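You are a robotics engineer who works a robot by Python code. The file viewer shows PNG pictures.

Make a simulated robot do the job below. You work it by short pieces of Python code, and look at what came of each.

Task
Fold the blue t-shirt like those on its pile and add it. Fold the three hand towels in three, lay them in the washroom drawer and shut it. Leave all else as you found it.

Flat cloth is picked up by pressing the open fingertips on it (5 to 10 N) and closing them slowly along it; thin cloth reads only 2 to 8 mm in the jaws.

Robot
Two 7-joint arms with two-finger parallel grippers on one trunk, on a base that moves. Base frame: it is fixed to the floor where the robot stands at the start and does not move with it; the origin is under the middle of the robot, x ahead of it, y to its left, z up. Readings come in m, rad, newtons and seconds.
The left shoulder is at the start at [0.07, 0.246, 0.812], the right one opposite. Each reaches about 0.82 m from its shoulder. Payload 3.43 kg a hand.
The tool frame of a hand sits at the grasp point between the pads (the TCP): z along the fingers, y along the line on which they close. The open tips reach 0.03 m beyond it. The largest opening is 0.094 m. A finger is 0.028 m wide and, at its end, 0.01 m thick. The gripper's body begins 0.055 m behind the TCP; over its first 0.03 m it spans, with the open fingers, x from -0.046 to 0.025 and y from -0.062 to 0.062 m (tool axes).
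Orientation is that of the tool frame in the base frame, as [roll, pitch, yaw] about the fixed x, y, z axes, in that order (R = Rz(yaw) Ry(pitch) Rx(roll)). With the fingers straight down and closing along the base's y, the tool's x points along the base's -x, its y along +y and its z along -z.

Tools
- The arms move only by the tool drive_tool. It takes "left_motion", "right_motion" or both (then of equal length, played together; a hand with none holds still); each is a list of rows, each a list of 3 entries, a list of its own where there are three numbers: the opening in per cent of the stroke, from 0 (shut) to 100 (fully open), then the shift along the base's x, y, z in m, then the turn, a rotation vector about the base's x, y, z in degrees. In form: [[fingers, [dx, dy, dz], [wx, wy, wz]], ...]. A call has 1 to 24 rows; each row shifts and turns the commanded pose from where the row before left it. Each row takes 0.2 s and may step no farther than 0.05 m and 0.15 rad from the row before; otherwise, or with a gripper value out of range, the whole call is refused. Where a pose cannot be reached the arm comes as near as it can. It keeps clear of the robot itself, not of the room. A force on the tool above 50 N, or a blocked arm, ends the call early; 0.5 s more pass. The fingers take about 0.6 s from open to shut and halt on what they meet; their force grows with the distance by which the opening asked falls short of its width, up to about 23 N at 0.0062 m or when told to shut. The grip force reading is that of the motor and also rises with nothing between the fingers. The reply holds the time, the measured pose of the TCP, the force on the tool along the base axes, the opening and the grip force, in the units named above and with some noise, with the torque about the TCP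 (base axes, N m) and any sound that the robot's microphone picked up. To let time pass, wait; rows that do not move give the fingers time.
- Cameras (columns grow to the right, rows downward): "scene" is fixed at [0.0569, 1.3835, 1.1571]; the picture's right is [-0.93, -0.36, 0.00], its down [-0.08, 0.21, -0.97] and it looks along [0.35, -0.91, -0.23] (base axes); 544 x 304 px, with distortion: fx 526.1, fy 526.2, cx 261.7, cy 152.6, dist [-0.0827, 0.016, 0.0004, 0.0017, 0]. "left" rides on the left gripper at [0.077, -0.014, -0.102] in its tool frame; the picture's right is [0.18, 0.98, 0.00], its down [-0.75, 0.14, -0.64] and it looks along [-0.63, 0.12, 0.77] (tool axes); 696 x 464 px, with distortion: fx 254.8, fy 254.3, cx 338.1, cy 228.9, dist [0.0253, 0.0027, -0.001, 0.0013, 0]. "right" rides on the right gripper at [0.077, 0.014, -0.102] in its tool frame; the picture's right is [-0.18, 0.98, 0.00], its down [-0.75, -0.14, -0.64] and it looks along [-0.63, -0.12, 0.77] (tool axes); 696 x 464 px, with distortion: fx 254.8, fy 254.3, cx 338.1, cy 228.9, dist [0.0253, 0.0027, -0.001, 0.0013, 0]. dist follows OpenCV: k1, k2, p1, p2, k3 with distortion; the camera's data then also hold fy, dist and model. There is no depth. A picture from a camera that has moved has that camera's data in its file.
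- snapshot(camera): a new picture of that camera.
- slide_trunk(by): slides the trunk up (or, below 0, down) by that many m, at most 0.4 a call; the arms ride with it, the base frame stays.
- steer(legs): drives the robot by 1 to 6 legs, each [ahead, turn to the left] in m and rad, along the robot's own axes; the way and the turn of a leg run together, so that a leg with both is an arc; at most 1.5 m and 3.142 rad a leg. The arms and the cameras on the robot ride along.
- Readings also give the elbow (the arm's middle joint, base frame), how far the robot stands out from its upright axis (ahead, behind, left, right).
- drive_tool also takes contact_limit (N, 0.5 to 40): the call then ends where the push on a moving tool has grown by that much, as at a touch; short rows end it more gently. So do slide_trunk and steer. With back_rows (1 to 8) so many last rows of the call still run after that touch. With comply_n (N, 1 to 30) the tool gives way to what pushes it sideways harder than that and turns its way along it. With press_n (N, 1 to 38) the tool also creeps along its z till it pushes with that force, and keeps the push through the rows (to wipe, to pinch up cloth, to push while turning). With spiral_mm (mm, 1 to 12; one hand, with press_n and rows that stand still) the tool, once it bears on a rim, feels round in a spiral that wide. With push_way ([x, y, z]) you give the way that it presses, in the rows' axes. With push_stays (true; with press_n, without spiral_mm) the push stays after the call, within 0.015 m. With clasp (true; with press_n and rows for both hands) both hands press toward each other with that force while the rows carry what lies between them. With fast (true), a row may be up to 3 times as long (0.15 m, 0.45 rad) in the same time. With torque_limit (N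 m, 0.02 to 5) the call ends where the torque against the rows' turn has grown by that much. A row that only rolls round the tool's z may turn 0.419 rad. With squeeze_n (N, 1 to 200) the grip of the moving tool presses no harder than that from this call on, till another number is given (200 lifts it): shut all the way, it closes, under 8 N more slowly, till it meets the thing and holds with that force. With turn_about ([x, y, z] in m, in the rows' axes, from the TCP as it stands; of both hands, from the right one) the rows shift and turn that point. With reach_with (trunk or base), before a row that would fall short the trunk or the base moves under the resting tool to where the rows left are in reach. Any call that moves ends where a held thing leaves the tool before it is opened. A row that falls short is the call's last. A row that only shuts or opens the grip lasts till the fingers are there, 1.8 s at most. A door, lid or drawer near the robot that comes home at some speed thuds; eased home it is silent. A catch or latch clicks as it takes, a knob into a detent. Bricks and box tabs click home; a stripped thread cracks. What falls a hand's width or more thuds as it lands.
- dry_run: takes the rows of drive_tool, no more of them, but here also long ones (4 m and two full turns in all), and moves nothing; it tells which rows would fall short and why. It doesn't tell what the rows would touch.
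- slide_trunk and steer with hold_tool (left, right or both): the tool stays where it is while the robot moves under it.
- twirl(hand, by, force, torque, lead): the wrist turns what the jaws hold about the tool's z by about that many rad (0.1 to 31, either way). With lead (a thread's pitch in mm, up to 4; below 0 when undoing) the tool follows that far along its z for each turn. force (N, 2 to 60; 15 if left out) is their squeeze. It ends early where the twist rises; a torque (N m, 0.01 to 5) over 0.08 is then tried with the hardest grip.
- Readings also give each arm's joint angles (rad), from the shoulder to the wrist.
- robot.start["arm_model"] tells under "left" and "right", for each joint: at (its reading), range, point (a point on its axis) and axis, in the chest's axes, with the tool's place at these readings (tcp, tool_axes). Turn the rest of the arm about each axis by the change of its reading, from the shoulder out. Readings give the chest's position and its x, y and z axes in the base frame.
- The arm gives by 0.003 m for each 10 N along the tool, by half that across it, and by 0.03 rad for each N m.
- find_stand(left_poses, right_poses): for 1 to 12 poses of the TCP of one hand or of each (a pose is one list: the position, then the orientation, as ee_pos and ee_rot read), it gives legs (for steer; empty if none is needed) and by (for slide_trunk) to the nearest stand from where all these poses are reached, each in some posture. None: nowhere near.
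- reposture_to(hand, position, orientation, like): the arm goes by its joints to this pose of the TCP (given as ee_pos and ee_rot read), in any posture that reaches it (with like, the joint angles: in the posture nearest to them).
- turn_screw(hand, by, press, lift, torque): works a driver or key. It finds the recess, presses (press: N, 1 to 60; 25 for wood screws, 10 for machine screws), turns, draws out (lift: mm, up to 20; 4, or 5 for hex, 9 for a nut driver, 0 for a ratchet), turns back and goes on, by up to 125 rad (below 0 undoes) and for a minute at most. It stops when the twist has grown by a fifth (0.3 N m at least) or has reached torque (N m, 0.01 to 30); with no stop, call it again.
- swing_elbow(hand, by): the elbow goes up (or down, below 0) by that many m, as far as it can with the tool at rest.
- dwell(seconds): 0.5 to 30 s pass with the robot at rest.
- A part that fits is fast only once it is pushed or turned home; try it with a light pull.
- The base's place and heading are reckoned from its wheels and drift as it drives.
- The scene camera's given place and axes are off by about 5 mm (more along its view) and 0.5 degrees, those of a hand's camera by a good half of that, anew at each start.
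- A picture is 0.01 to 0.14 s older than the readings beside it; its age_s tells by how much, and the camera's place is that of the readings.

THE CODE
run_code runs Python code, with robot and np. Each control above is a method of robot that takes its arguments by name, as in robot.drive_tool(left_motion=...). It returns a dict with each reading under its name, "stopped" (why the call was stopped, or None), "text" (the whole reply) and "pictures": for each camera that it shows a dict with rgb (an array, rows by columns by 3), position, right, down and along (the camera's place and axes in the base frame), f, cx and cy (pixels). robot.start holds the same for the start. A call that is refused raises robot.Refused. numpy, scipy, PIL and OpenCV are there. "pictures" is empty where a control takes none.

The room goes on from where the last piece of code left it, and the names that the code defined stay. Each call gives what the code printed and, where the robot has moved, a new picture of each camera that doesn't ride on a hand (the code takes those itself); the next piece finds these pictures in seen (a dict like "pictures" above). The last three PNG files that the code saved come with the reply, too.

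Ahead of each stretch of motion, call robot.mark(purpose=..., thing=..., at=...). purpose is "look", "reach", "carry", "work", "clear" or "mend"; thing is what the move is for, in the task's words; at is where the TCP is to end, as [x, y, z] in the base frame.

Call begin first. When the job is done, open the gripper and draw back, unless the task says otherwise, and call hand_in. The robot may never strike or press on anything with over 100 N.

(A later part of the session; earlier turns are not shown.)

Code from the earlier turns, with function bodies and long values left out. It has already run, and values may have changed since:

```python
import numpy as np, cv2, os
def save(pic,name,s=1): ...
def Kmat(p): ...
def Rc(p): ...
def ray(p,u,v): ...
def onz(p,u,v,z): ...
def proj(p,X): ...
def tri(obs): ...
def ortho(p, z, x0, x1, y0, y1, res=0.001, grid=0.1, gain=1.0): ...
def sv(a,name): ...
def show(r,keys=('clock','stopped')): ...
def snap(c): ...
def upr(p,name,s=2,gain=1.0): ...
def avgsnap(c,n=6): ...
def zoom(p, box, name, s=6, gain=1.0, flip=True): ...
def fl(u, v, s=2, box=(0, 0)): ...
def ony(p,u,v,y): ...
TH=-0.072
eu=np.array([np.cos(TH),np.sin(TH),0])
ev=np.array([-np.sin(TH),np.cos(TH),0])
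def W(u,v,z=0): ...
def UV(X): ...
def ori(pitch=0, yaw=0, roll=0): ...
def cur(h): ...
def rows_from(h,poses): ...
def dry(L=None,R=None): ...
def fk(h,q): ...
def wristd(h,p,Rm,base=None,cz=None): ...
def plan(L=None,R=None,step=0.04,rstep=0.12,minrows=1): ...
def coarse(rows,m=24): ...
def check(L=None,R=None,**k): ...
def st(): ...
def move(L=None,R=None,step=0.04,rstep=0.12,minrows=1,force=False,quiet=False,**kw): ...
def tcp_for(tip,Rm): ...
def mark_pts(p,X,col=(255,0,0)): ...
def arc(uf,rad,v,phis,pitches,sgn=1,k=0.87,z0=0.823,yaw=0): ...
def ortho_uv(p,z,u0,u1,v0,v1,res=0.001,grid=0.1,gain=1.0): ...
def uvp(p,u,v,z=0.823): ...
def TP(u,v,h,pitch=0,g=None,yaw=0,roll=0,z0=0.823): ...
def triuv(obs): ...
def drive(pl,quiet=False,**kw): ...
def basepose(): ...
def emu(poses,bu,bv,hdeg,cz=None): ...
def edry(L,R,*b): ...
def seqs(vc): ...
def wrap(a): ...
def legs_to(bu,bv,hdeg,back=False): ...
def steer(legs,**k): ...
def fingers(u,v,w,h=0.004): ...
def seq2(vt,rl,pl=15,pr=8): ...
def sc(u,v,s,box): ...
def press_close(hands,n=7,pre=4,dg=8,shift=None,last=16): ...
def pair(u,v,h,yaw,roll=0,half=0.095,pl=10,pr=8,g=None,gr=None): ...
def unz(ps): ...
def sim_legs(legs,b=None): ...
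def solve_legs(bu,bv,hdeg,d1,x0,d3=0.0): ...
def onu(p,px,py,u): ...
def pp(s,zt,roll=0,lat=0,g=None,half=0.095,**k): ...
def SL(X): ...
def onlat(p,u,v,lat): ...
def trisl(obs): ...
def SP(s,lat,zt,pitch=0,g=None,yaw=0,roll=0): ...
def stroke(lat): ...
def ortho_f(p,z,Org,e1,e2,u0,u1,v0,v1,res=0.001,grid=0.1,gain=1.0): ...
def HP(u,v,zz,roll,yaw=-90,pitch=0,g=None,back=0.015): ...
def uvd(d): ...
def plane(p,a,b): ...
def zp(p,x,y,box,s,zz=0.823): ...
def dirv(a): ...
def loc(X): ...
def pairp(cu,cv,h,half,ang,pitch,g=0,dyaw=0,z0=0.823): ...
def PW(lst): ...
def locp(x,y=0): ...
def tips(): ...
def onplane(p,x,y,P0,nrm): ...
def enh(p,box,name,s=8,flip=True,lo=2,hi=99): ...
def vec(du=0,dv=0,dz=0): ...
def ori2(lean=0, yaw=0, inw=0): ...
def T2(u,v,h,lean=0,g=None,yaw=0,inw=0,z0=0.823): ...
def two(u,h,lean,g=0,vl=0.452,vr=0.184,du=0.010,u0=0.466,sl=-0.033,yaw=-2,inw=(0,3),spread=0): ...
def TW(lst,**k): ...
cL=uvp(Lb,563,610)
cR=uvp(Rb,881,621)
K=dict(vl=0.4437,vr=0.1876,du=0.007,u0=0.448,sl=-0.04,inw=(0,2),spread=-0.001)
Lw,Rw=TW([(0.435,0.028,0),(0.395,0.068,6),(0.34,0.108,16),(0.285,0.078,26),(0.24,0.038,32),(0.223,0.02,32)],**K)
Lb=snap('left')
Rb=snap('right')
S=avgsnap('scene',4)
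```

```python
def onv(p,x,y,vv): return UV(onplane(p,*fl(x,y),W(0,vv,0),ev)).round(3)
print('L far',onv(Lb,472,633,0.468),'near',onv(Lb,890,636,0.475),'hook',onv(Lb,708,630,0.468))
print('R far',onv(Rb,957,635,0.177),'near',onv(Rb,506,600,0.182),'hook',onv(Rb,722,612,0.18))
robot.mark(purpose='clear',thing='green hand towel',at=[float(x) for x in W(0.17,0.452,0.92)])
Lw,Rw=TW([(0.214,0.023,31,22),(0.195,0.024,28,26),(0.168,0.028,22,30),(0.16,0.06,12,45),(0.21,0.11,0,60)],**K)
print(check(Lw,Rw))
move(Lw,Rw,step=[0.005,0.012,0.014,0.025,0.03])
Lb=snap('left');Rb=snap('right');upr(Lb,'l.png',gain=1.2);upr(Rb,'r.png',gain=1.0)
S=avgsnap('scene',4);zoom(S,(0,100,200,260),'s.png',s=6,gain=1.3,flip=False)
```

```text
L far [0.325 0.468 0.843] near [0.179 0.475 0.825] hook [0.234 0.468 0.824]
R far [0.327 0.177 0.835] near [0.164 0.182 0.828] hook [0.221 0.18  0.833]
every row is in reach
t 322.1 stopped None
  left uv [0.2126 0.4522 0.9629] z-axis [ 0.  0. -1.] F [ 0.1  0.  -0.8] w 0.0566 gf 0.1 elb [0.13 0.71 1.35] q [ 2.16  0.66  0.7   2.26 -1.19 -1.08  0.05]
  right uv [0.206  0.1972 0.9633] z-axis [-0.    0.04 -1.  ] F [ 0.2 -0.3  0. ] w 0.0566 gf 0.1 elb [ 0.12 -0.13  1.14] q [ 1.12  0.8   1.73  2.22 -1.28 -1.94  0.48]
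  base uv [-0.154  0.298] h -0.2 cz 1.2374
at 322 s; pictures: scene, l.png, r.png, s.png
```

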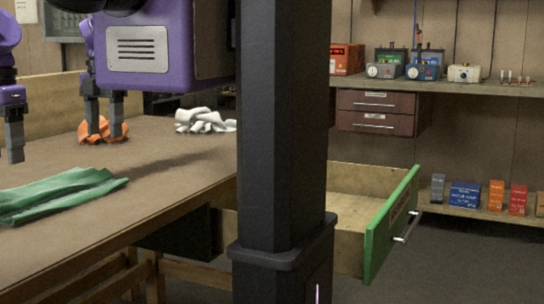

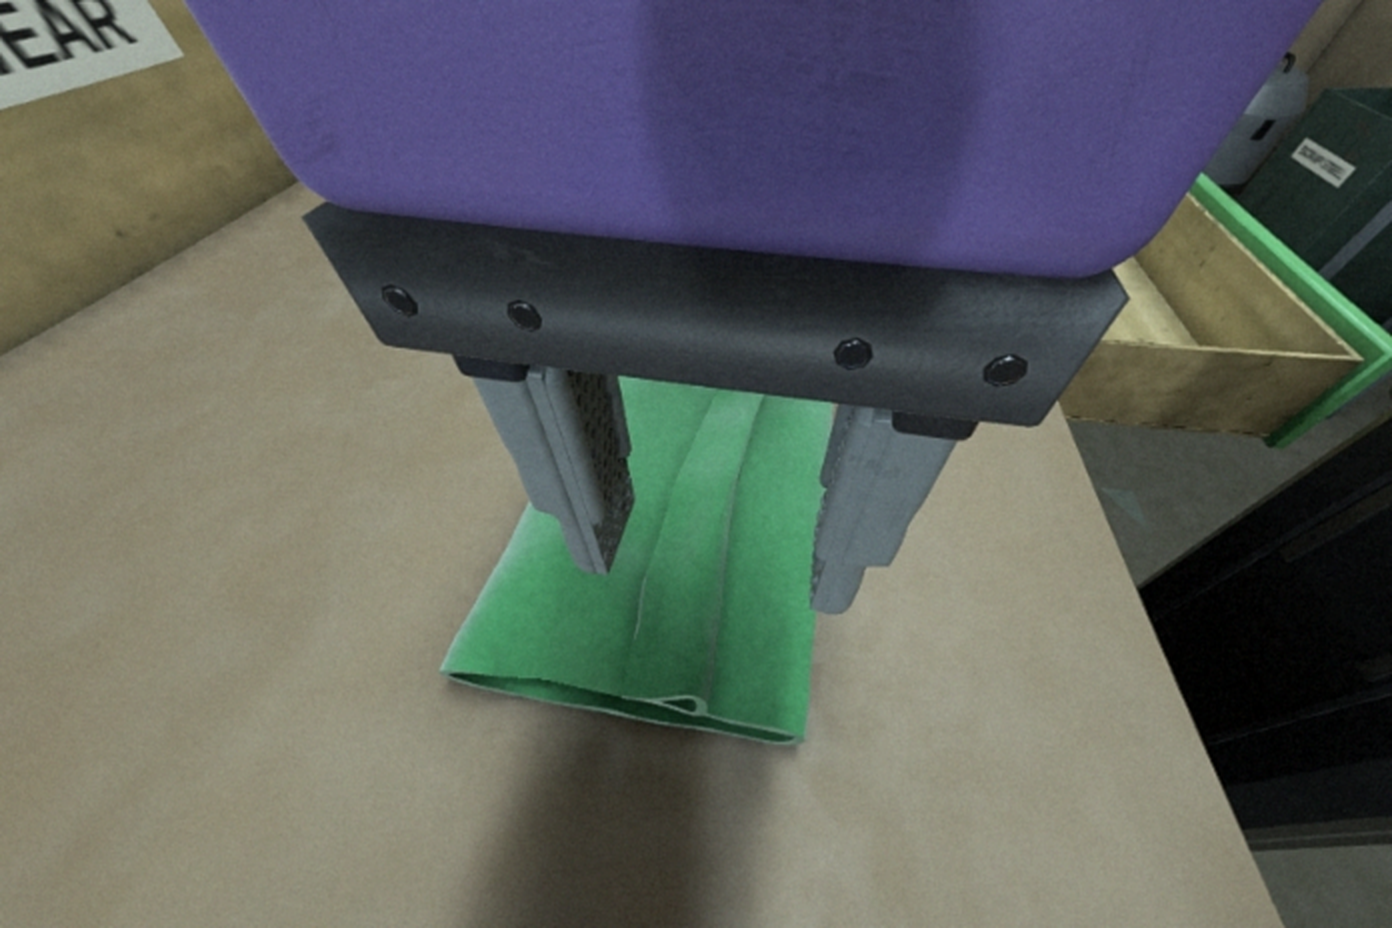

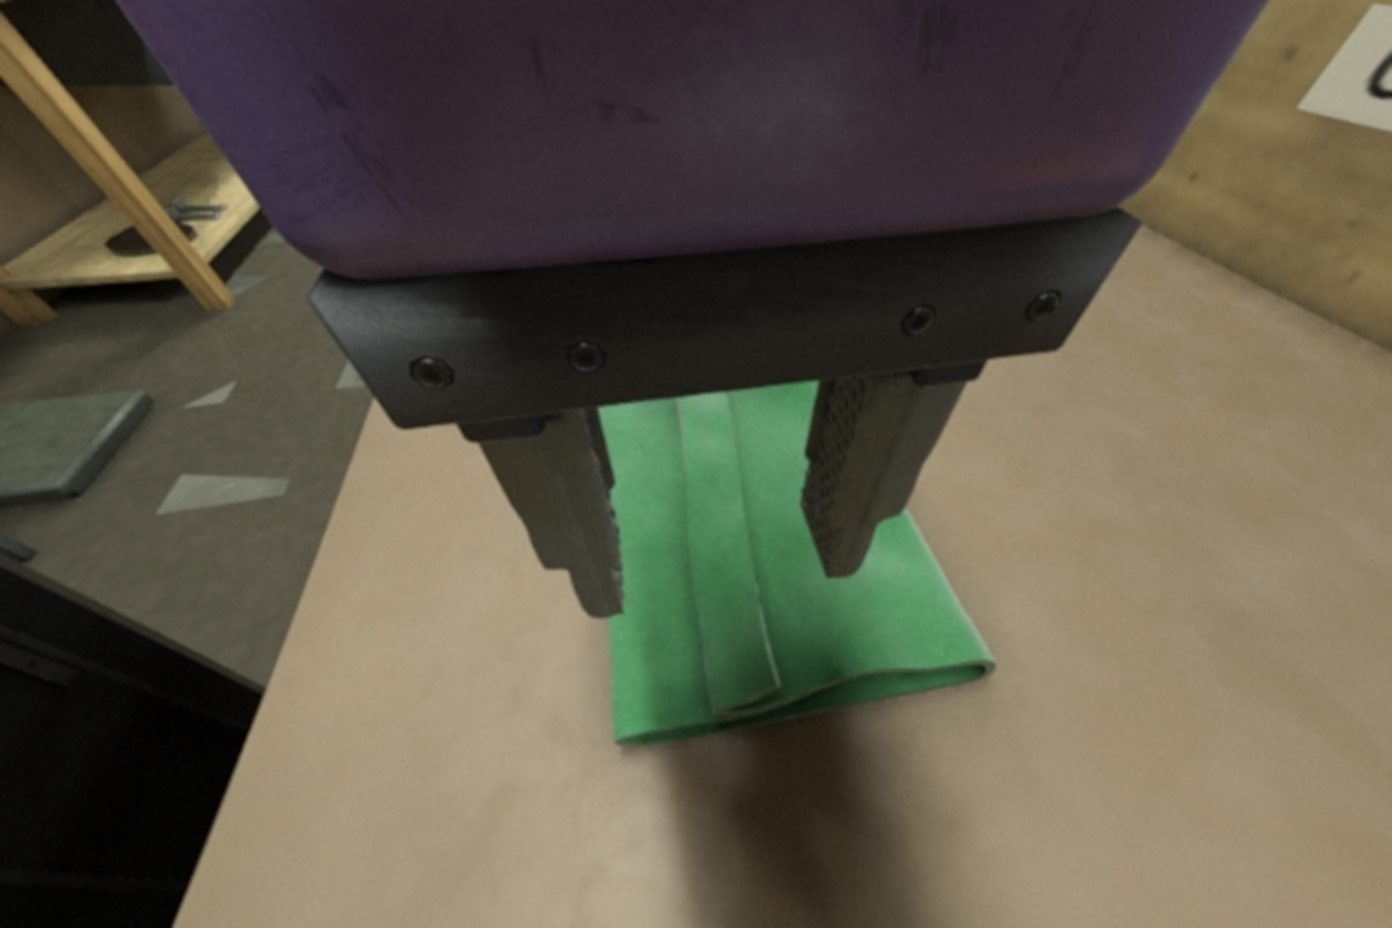

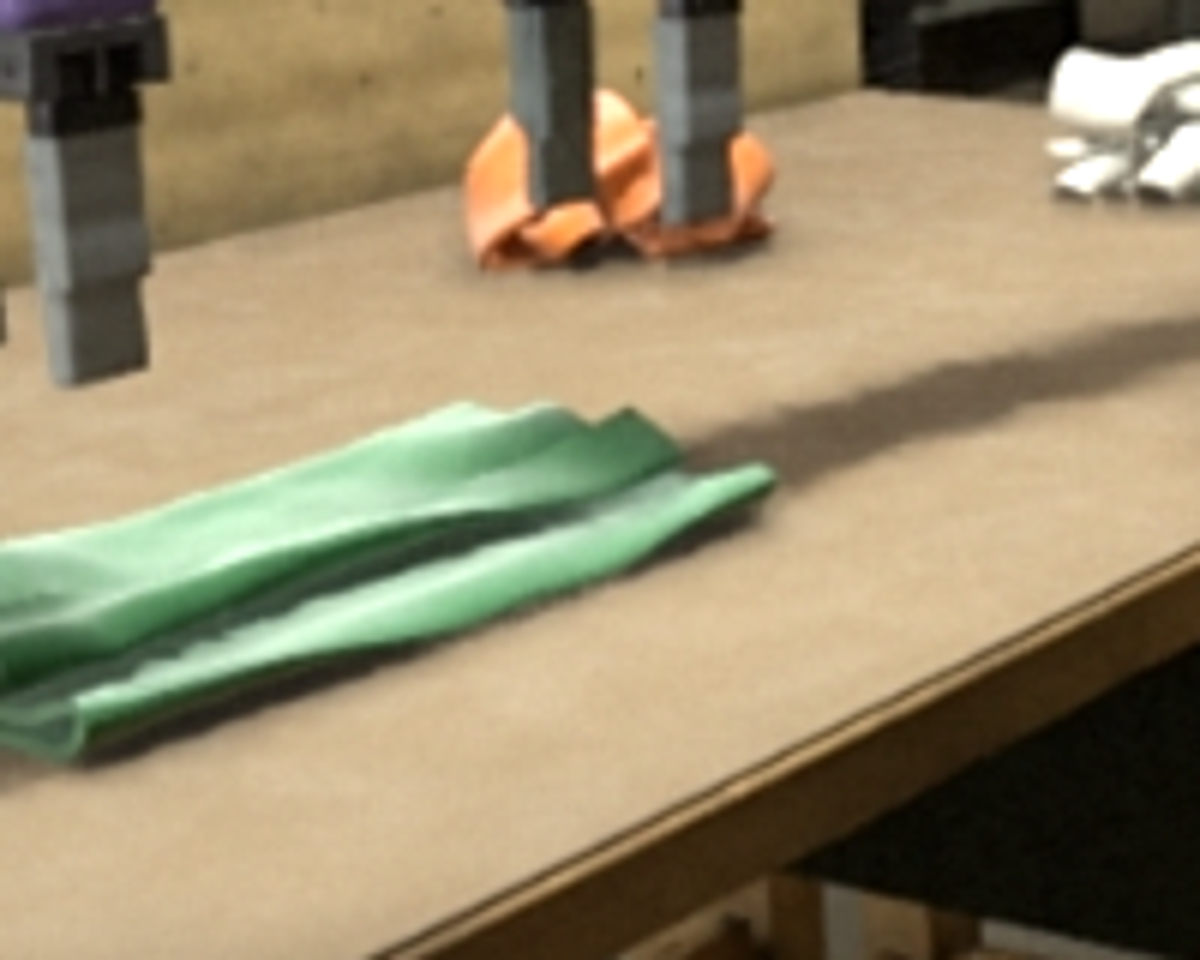

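```python
print('L hem',[uvp(Lb,*p_,0.836) for p_ in [(625,690),(645,575),(680,470)]],'fold',[uvp(Lb,*p_,0.836) for p_ in [(706,705),(727,520)]],'far',uvp(Lb,442,670,0.835),'near',uvp(Lb,804,738,0.83))
print('R hem',[uvp(Rb,*p_,0.845) for p_ in [(779,686),(758,585),(738,450)]],'fold',[uvp(Rb,*p_,0.834) for p_ in [(713,715),(688,550)]],'far',uvp(Rb,995,665,0.832),'near',uvp(Rb,615,738,0.828))
robot.mark(purpose='mend',thing='green hand towel hem',at=[float(x) for x in W(0.17,0.41,0.87)])
K2=dict(vl=0.405,vr=0.232,du=0.010,u0=0.25,sl=-0.04,inw=(6,6),spread=0)
Lw,Rw=TW([(0.262,0.05,0,0),(0.262,0.016,0,0),(0.247,0.011,0,0),(0.21,0.0115,0,0),(0.178,0.014,0,0),(0.16,0.025,0,0),(0.17,0.06,0,30),(0.21,0.10,0,60)],**K2)
print(check(Lw,Rw))
move(Lw,Rw,step=[0.03,0.02,0.012,0.012,0.012,0.015,0.025,0.03])
Lb=snap('left');Rb=snap('right');upr(Lb,'l.png',gain=1.2);upr(Rb,'r.png',gain=1.0)
S=avgsnap('scene',4);zoom(S,(0,100,200,260),'s.png',s=6,gain=1.3,flip=False)
```

```text
L hem [array([0.248, 0.468]), array([0.252, 0.414]), array([0.248, 0.344])] fold [array([0.213, 0.469]), array([0.216, 0.375])] far [0.33 0.47] near [0.171 0.474]
R hem [array([0.229, 0.184]), array([0.233, 0.23 ]), array([0.246, 0.318])] fold [array([0.201, 0.182]), array([0.205, 0.264])] far [0.327 0.176] near [0.16  0.185]
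every row is in reach
t 327.1 stopped None
  left uv [0.2155 0.4101 0.9526] z-axis [ 0.   -0.11 -0.99] F [ 0.4  0.  -0.5] w 0.0566 gf 0.0 elb [0.15 0.69 1.34] q [ 2.08  0.59  0.75  2.22 -1.23 -0.95  0.06]
  right uv [0.205  0.2294 0.9527] z-axis [-0.    0.1  -0.99] F [0.6 0.3 0. ] w 0.0566 gf 0.1 elb [ 0.13 -0.12  1.12] q [ 1.05  0.72  1.76  2.18 -1.35 -1.89  0.48]
  base uv [-0.154  0.298] h -0.2 cz 1.2374
at 327 s; pictures: scene, l.png, r.png, s.png
```

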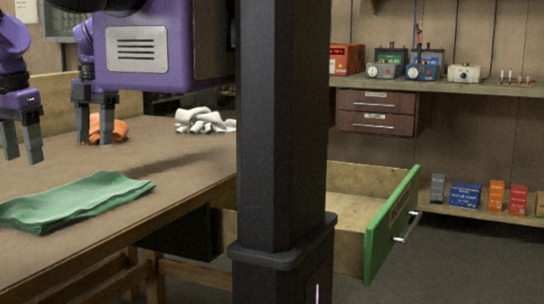

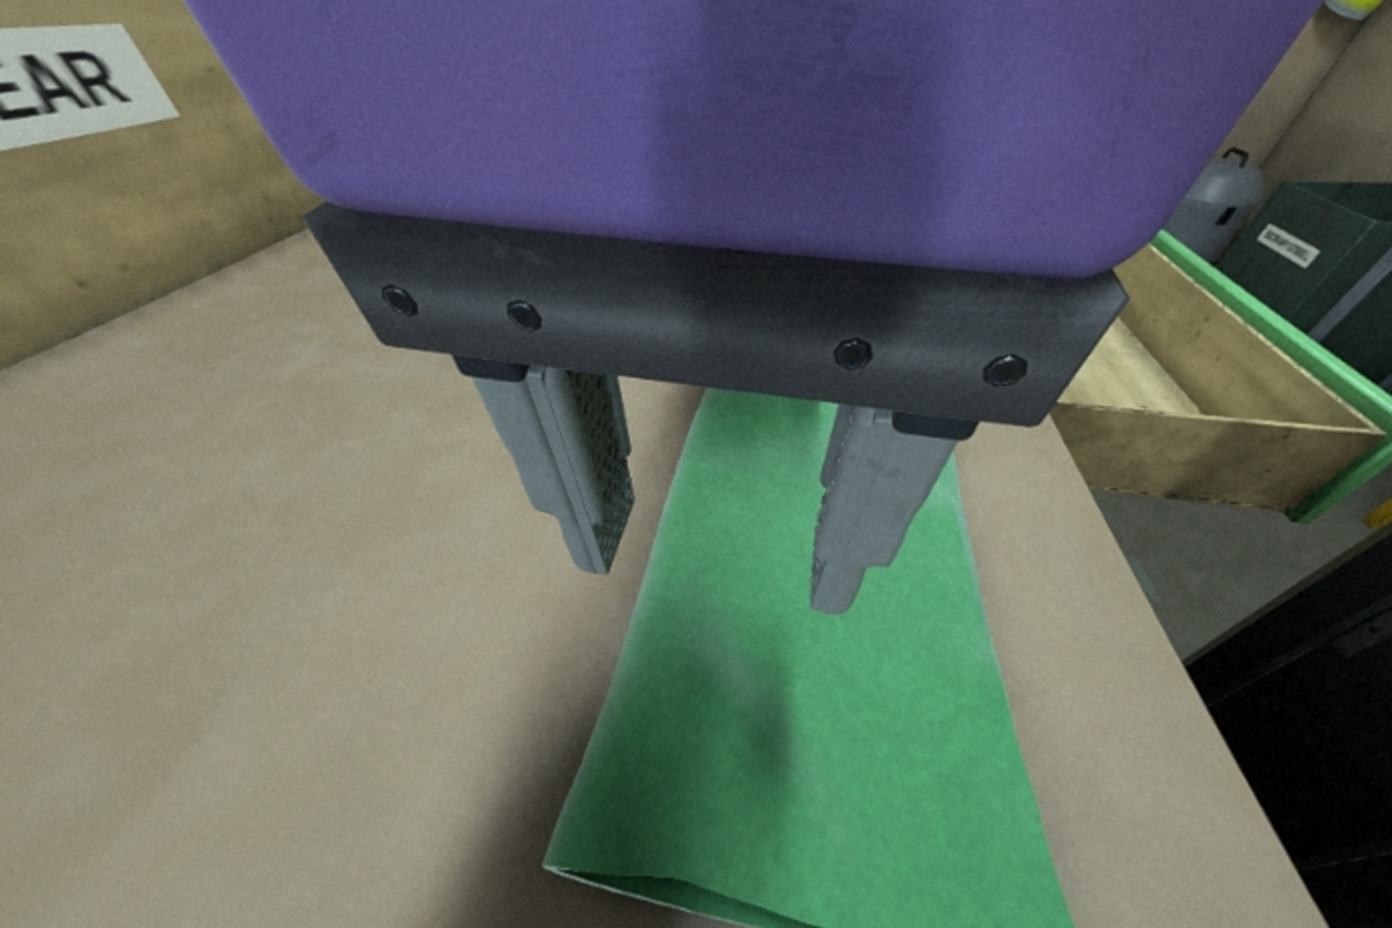

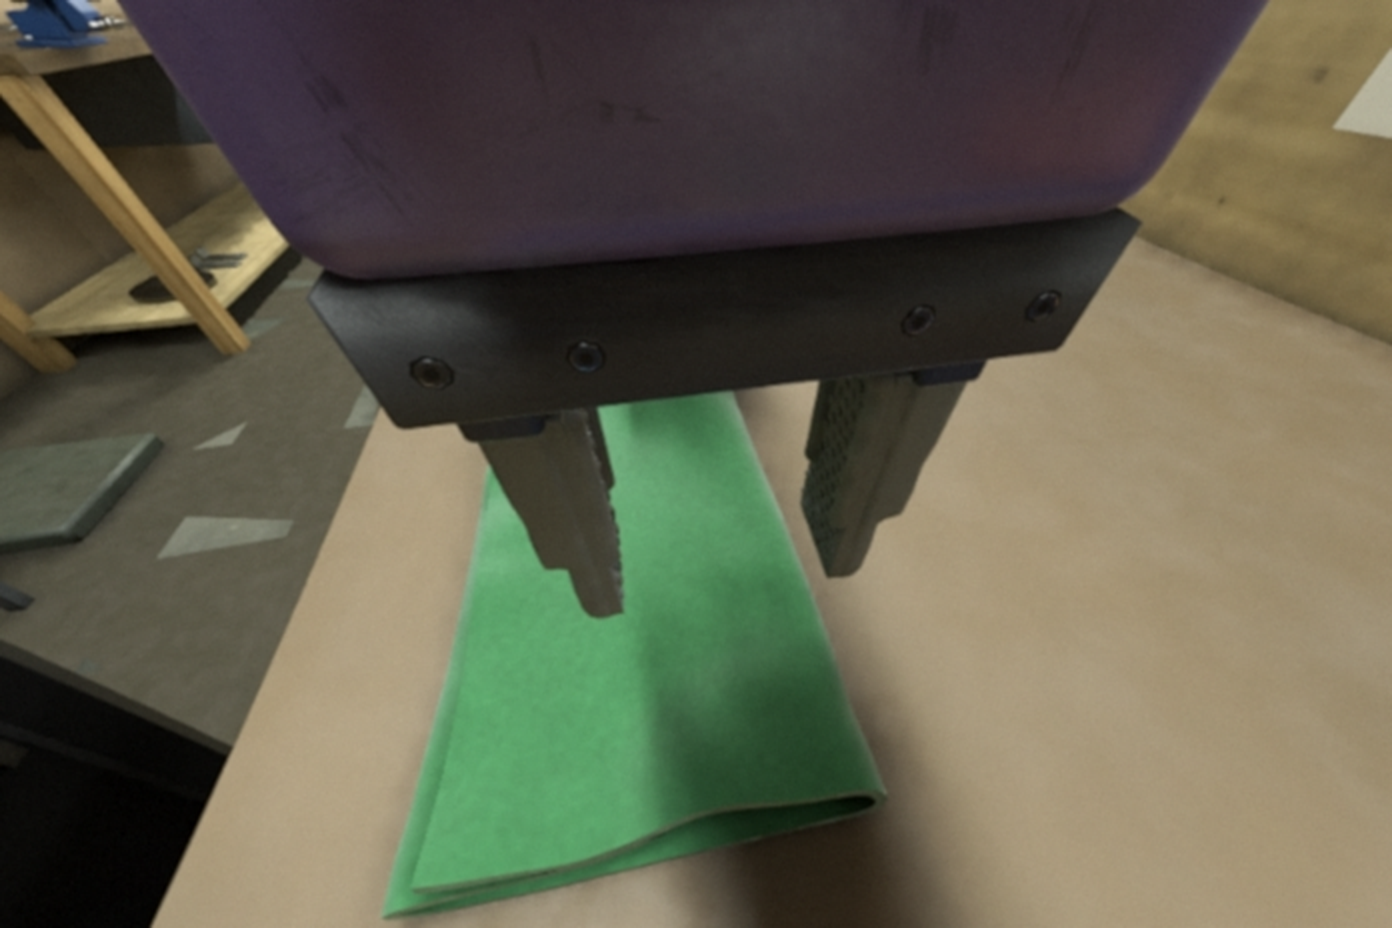

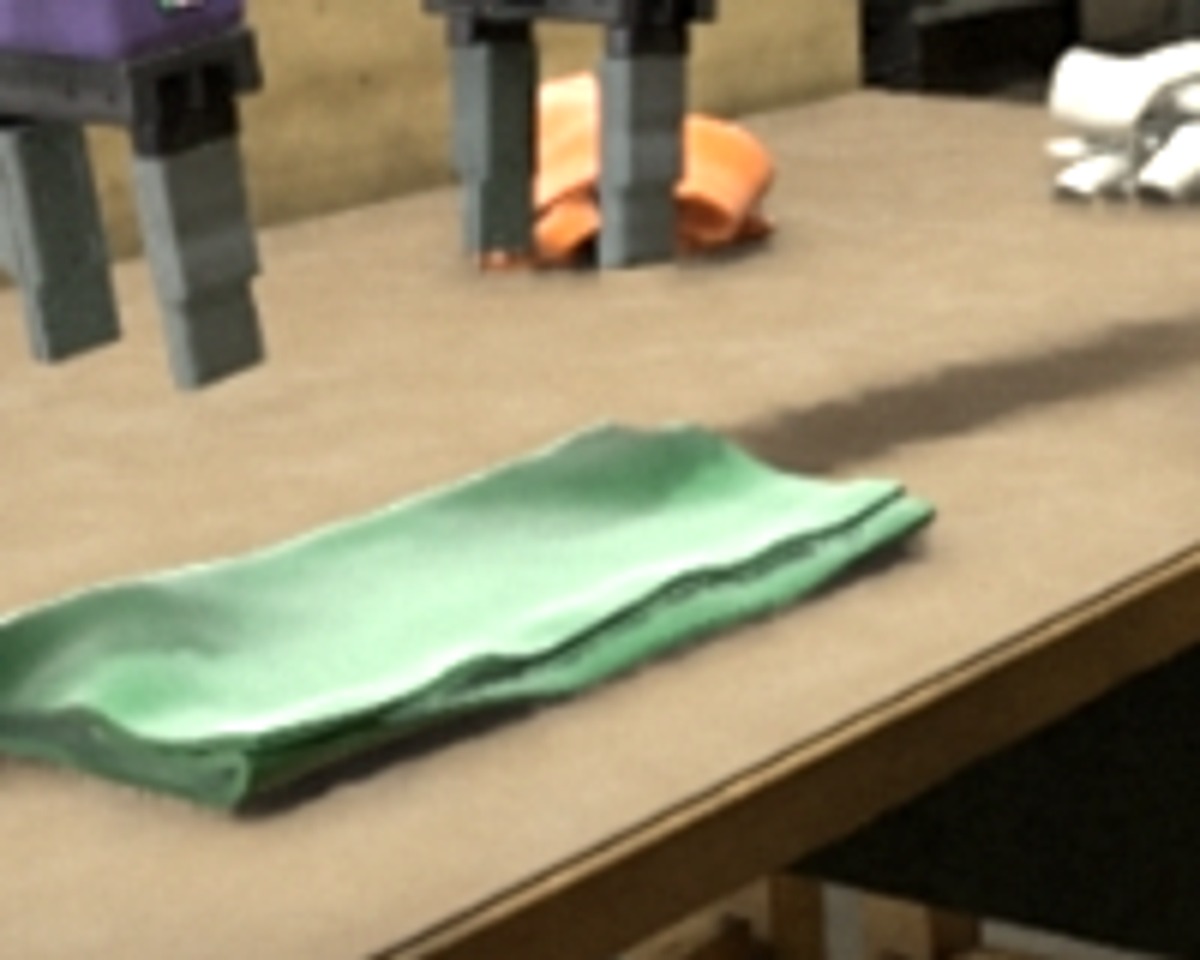

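```python
print('L far',uvp(Lb,544,865,0.832),'near',uvp(Lb,1073,925,0.834),uvp(Lb,960,490,0.834))
print('R far',uvp(Rb,886,795,0.832),'near',uvp(Rb,384,915,0.826),'hem',uvp(Rb,414,888,0.834),uvp(Rb,465,620,0.836))
print('scene near L',UV(onz(S,*sc(245,780,6,(0,100)),0.829)).round(3),'near R',UV(onz(S,*sc(935,512,6,(0,100)),0.828)).round(3))
b=basepose();bu,bv=UV(b[:2])[:2]
Lw,Rw=PW([(0.14,0.33,0.05,0.097,-2,0,62),(0.13,0.33,0.01,0.097,-2,0,62),(0.13,0.33,0.01,0.078,-2,0,0),(0.26,0.31,0.2,0.078,0,0,0)])
print(check(Lw,Rw))
zd=0.649
for bvv in (0.12,0.16):
  for cz in (1.237,1.15):
    Lw,Rw=PW([(-0.157,-0.40,0.37,0.078,-90,0,0,0,zd),(-0.157,-0.48,0.17,0.078,-90,0,0,0,zd),(-0.157,-0.355,0.01,0.078,-90,0,0,0,zd),(-0.157,-0.355,0.01,0.097,-90,0,0,0,zd)])
    print(bvv,cz,edry(Lw,Rw,bu,bvv,-90,cz)[:300])
```

```text
L far [0.259 0.473] near [0.093 0.462] [0.09  0.275]
R far [0.253 0.18 ] near [0.083 0.188] hem [0.094 0.191] [0.098 0.285]
scene near L [0.1   0.488 0.829] near R [0.084 0.184 0.828]
every row is in reach
0.12 1.237 every row is in reach
0.12 1.15 every row is in reach
0.16 1.237 every row is in reach
0.16 1.15 every row is in reach
at 327 s; pictures: scene
```

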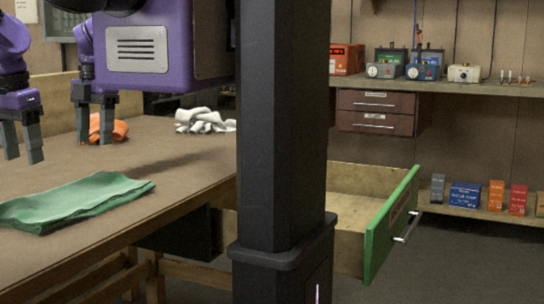

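```python
robot.mark(purpose='reach',thing='green hand towel',at=[float(x) for x in W(0.117,0.426,0.86)])
Lw=[TP(0.135,0.426,0.06,0,62,yaw=-22),TP(0.117,0.426,0.016,0,62,yaw=-2)]
Rw=[TP(0.132,0.238,0.06,0,62,yaw=18),TP(0.113,0.238,0.016,0,62,yaw=-2)]
move(Lw,Rw,step=[0.03,0.02],rstep=0.145)
Lb=snap('left');Rb=snap('right');upr(Lb,'l.png',gain=1.2);upr(Rb,'r.png',gain=1.0)
```

```text
t 329.9 stopped None
  left uv [0.1173 0.4255 0.8688] z-axis [-0.   -0.01 -1.  ] F [ 0.5 -0.1  0.4] w 0.0566 gf 0.1 elb [0.18 0.63 1.32] q [ 1.96  0.34  0.56  2.37 -1.77 -0.82  2.21]
  right uv [0.1127 0.2385 0.8683] z-axis [ 0.   -0.01 -1.  ] F [ 1.3 -0.1  0.4] w 0.0566 gf 0.0 elb [ 0.12 -0.09  1.09] q [ 0.97  0.64  1.45  2.26 -1.66 -1.85  2.28]
  base uv [-0.154  0.298] h -0.2 cz 1.2376
at 330 s; pictures: scene, l.png, r.png
```

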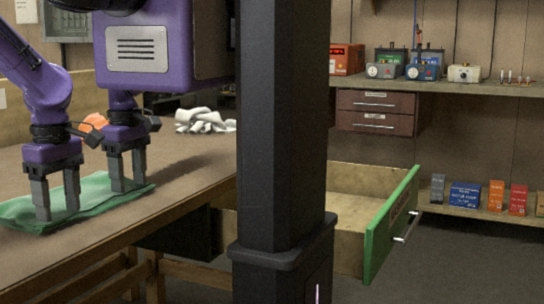

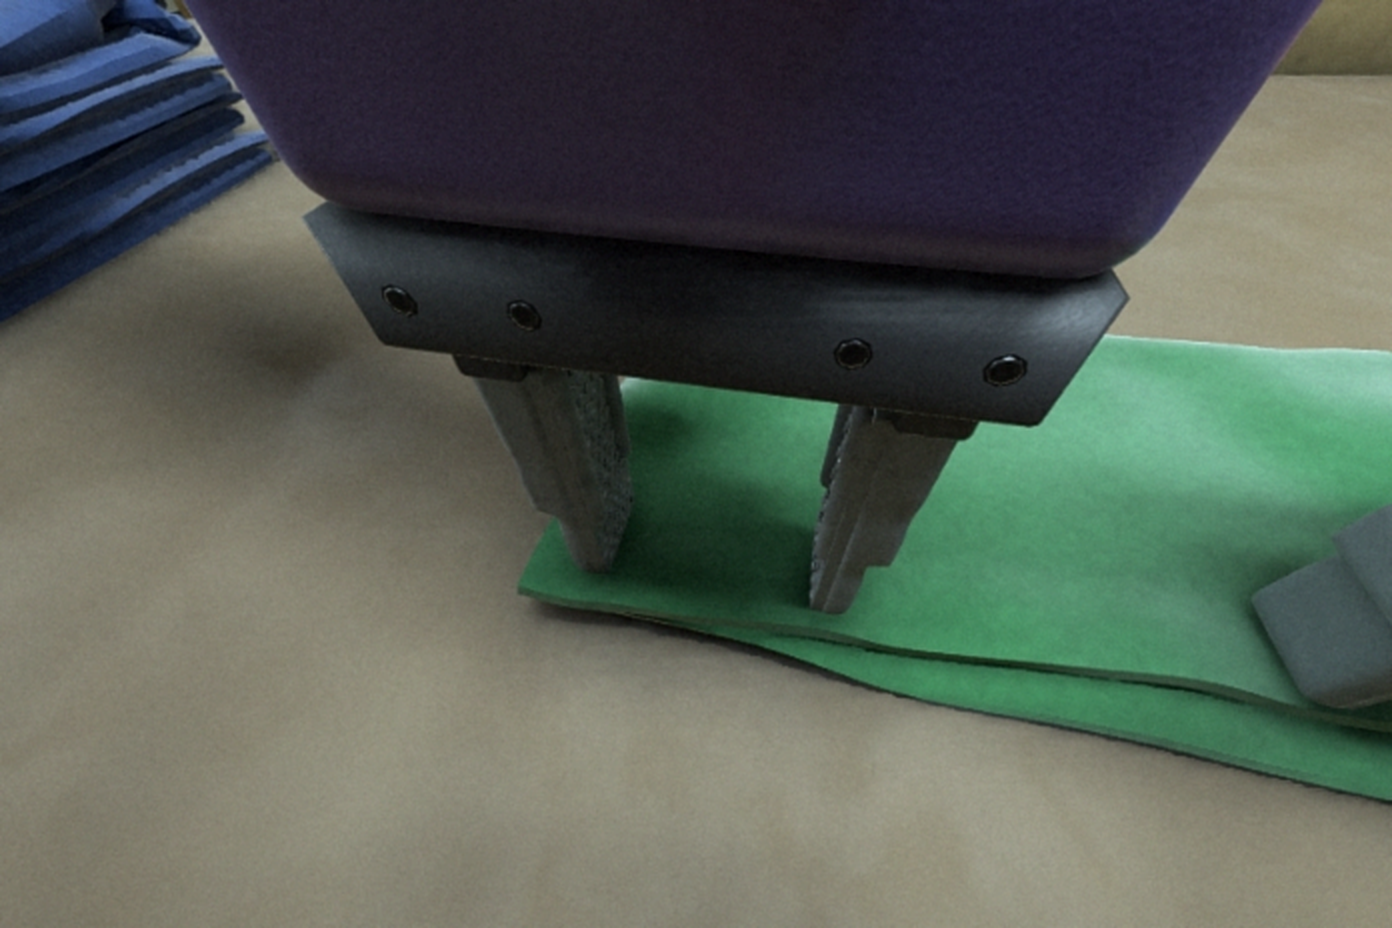

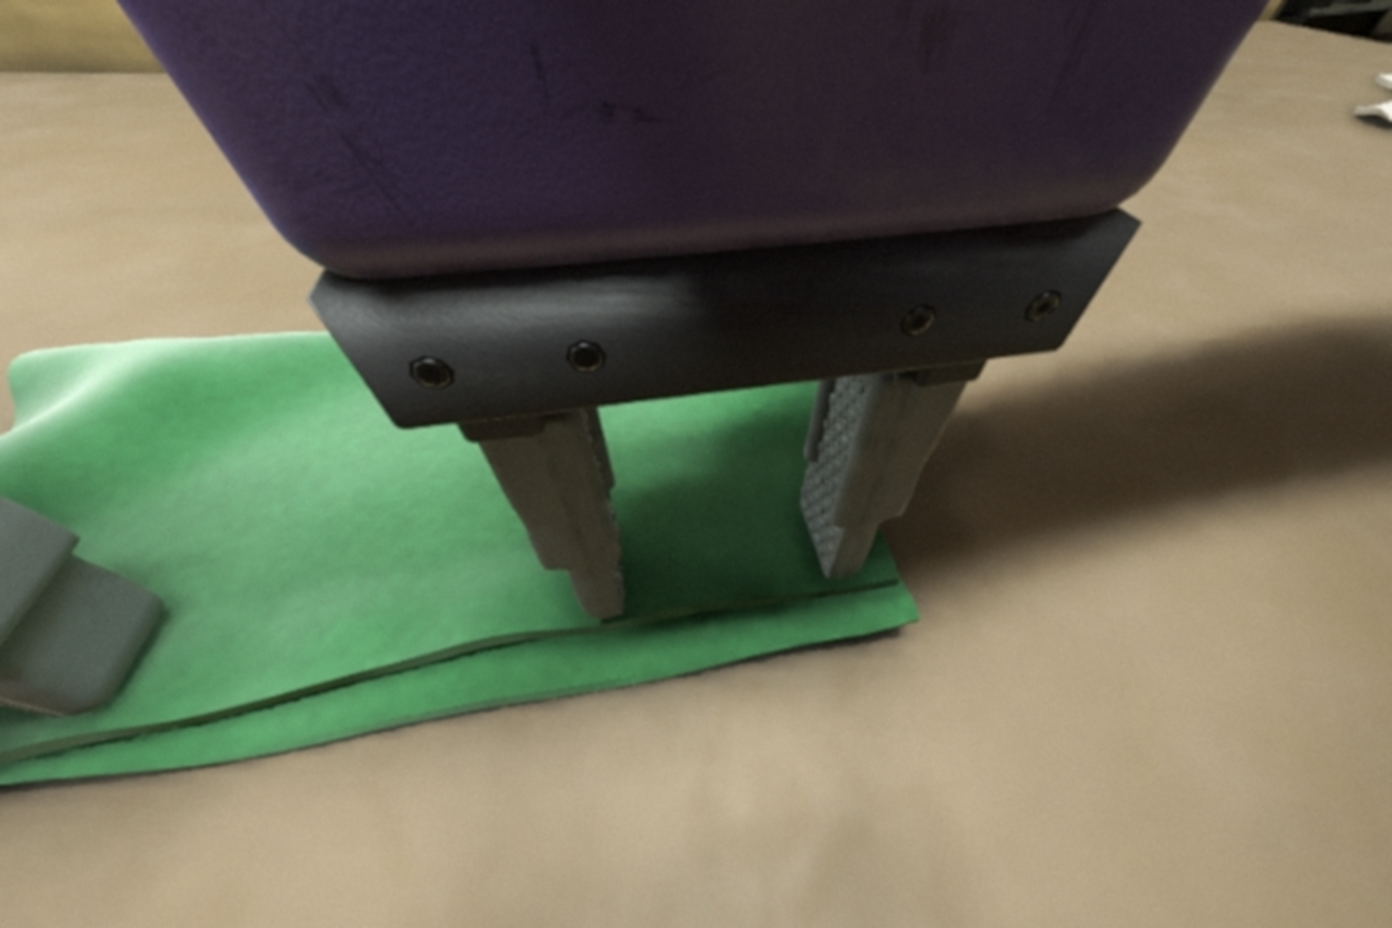

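```python
press_close(['left','right'],n=8,pre=4,dg=8,shift={'left':-0.016*ev,'right':0.016*ev},last=22)
Lb=snap('left');Rb=snap('right');upr(Lb,'l.png',gain=1.2);upr(Rb,'r.png',gain=1.0)
```

```text
pressed [('left', 0.8603, [1.1, 0.4, 8.0]), ('right', 0.8603, [0.0, -0.4, 7.9])]
t 333.9 stopped None
  left uv [0.1169 0.4096 0.8603] z-axis [-0.   -0.01 -1.  ] F [0.3 0.  9. ] w 0.0141 gf 21.6 elb [0.19 0.61 1.31] q [ 1.91  0.28  0.6   2.32 -1.76 -0.83  2.23]
  right uv [0.1125 0.2545 0.8599] z-axis [ 0.   -0.01 -1.  ] F [ 0.5 -0.7  7.1] w 0.0125 gf 21.8 elb [ 0.13 -0.08  1.09] q [ 0.97  0.57  1.43  2.2  -1.68 -1.84  2.3 ]
  base uv [-0.154  0.298] h -0.2 cz 1.2376
at 334 s; pictures: scene, l.png, r.png
```

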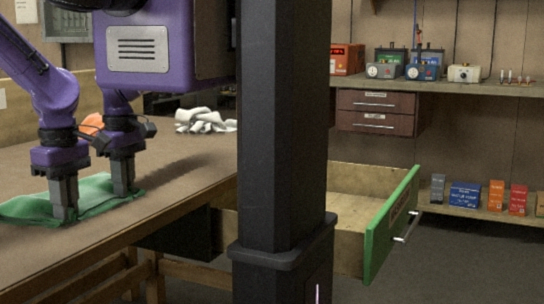

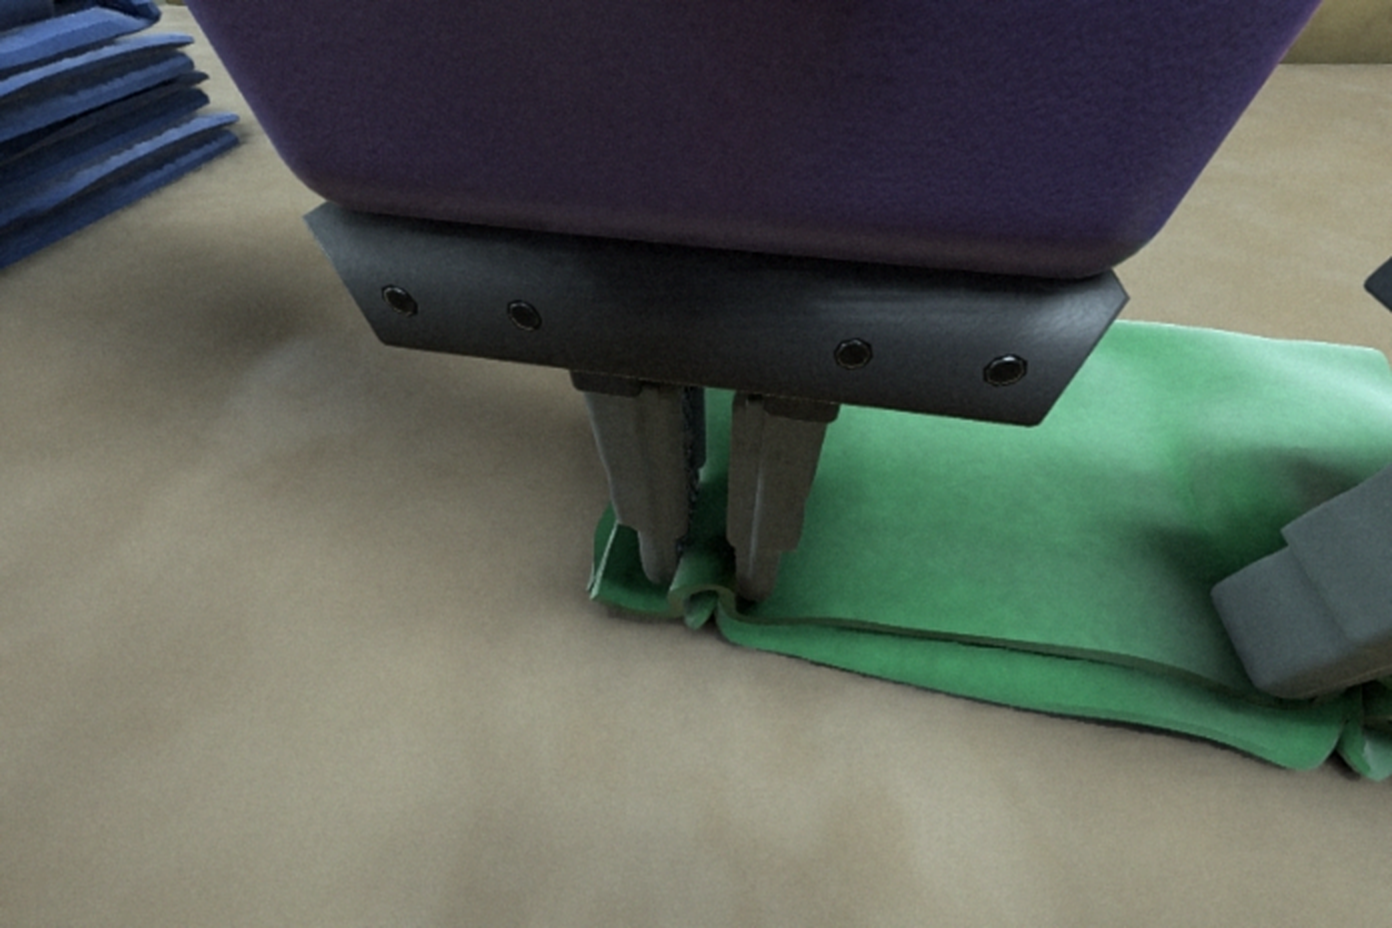

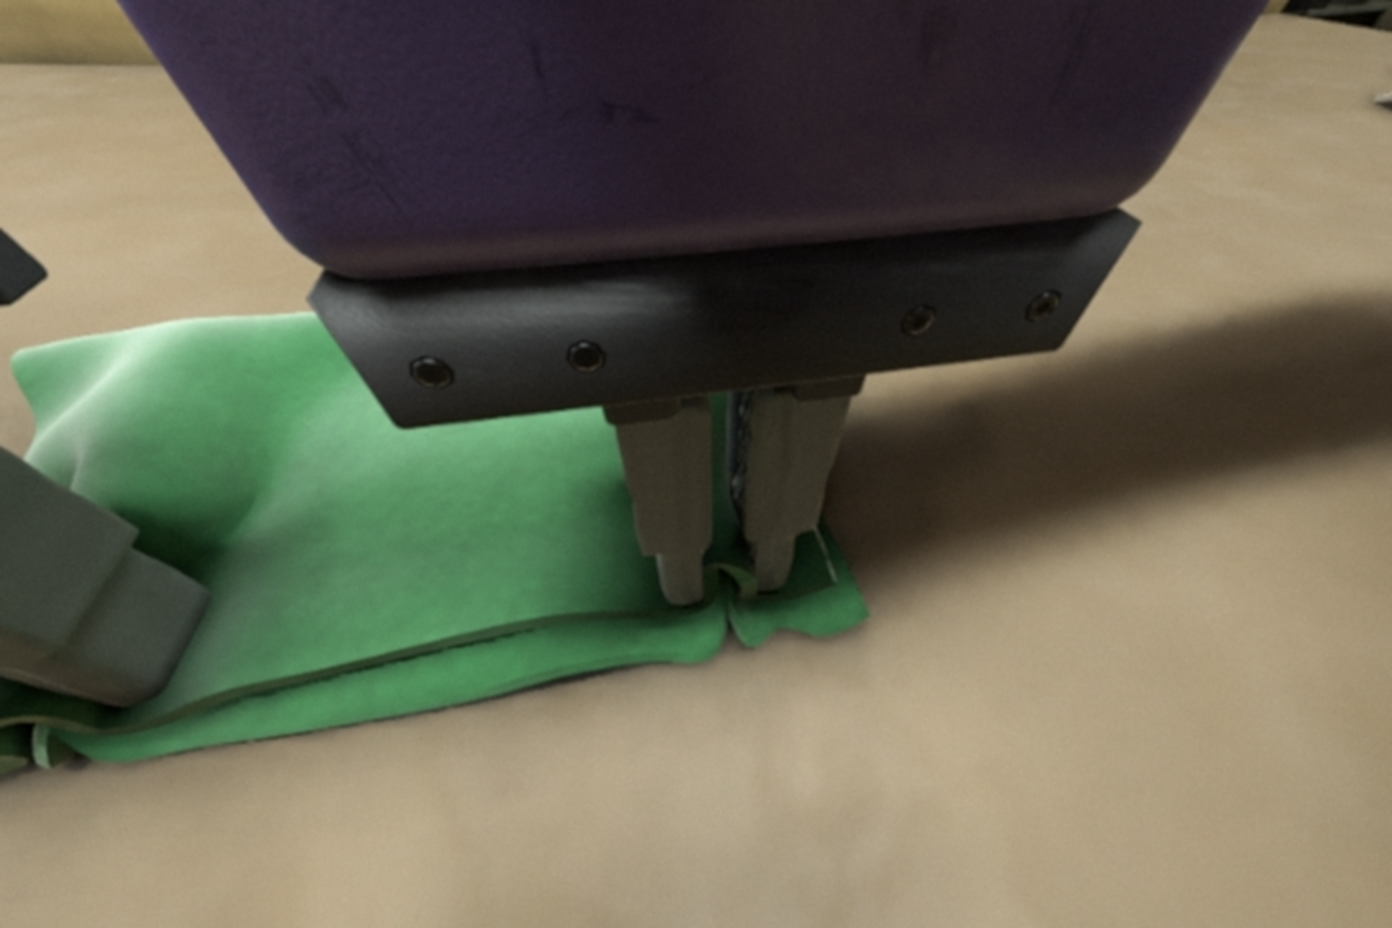

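```python
robot.mark(purpose='carry',thing='green hand towel',at=[float(x) for x in W(-0.08,-0.355,0.69)])
Lw,Rw=PW([(0.125,0.332,0.045,0.077,-1.6,0),(0.19,0.325,0.135,0.077,-1,-4),(0.31,0.298,0.215,0.077,0,-6)])
move(Lw,Rw,step=[0.02,0.025,0.03])
Lb=snap('left');Rb=snap('right');upr(Lb,'l.png',gain=1.2)
S=avgsnap('scene',4);zoom(S,(0,40,200,240),'s.png',s=5,gain=1.3,flip=False)
```

```text
t 336.8 stopped None
  left uv [0.3139 0.3749 1.0654] z-axis [-0.1  -0.   -0.99] F [ 0.4 -1.2 -0.3] w 0.0133 gf 20.6 elb [0.15 0.63 1.38] q [ 2.18  0.38  0.91  1.74 -0.53 -1.41  1.4 ]
  right uv [0.3138 0.2204 1.0651] z-axis [-0.11  0.01 -0.99] F [ 1.1  1.  -0.3] w 0.0122 gf 21.1 elb [ 0.18 -0.07  1.21] q [ 1.45  0.56  1.76  1.74 -0.79 -2.18  1.95]
  base uv [-0.154  0.298] h -0.2 cz 1.2358
at 337 s; pictures: scene, l.png, s.png
```

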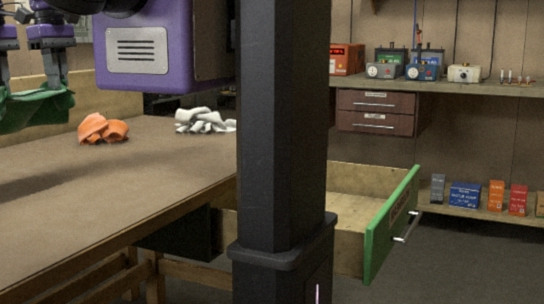

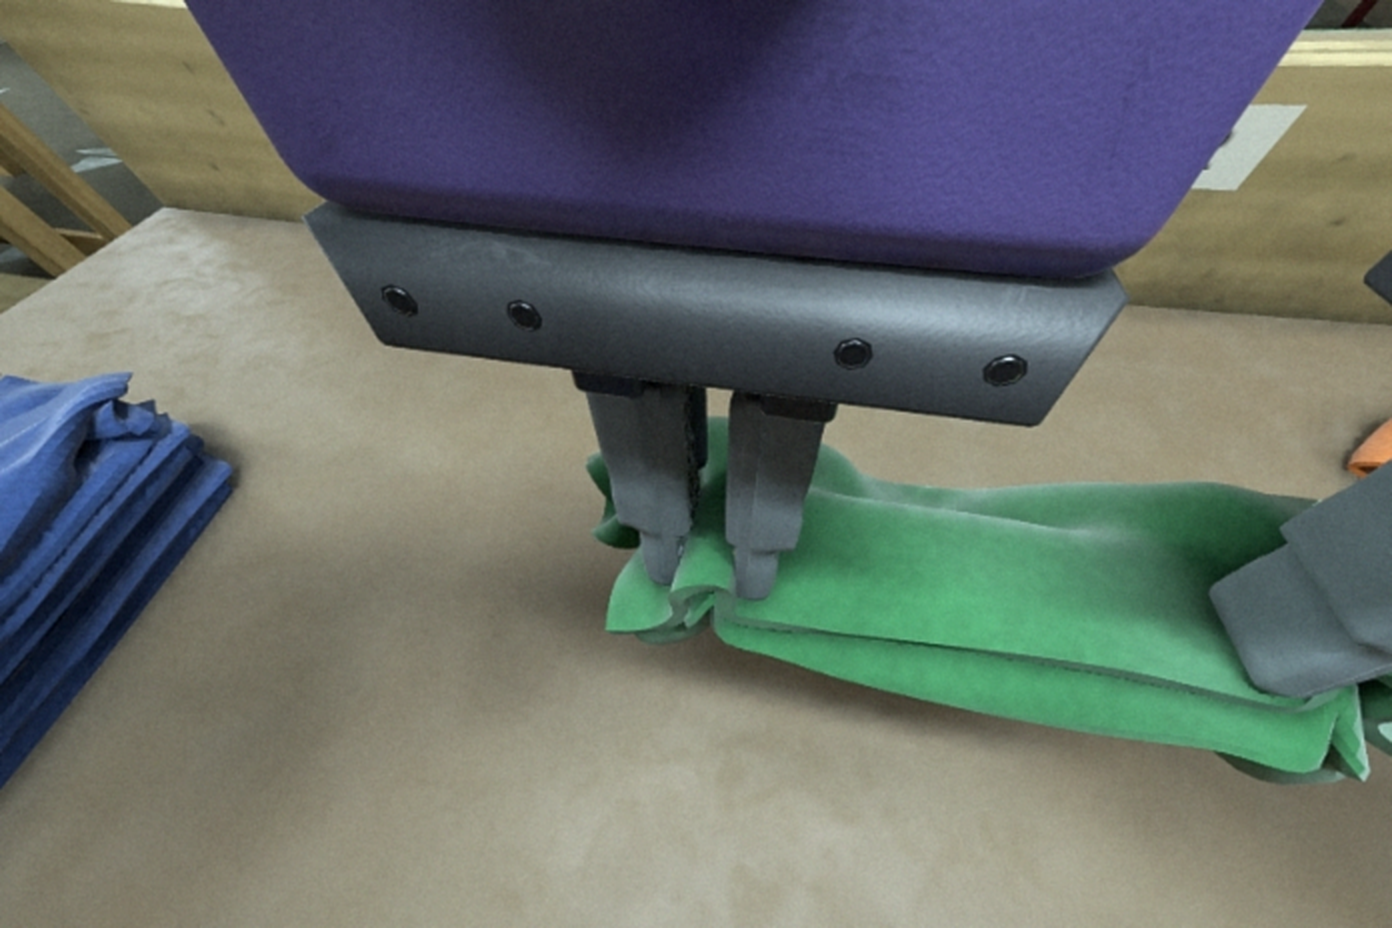

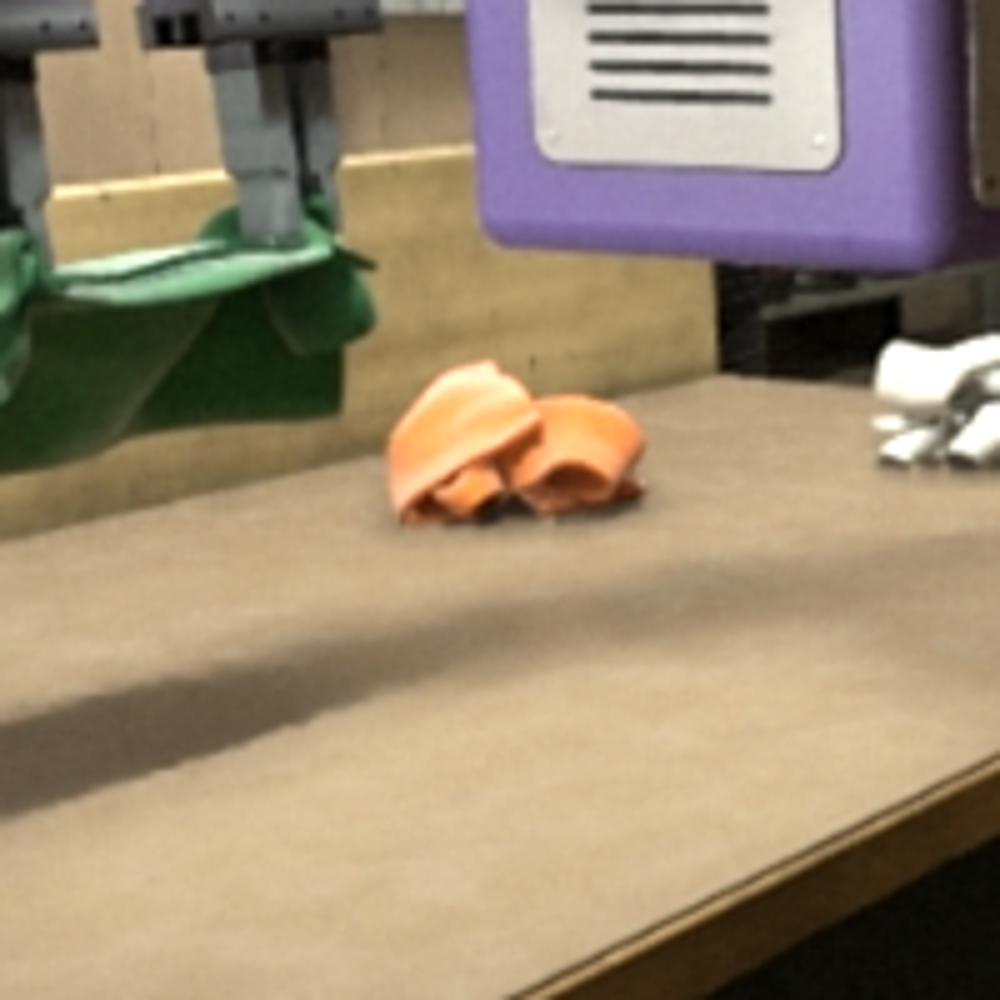

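```python
b=basepose();print(UV(b[:2]))
steer([[0,float(TH-np.pi/2-b[2])],[0.185,0]])
Lb=snap('left');Rb=snap('right');upr(Lb,'l.png',gain=1.1);upr(Rb,'r.png',gain=1.0)
```

```text
[-0.15295617  0.30007412]
t 344.6 stopped None
  left uv [-0.0785 -0.3476  1.066 ] z-axis [ 0.   0.1 -1. ] F [-0.7 -0.2  0. ] w 0.0133 gf 19.8 elb [ 0.18 -0.19  1.38] q [ 2.18  0.37  0.91  1.74 -0.53 -1.41  1.41]
  right uv [-0.2322 -0.3479  1.066 ] z-axis [ 0.    0.11 -0.99] F [ 0.2 -0.9  0.1] w 0.011 gf 17.9 elb [-0.53 -0.21  1.21] q [ 1.46  0.55  1.76  1.74 -0.78 -2.17  1.95]
  base uv [-0.155  0.118] h -90.1 cz 1.2358
at 345 s; pictures: scene, l.png, r.png
```

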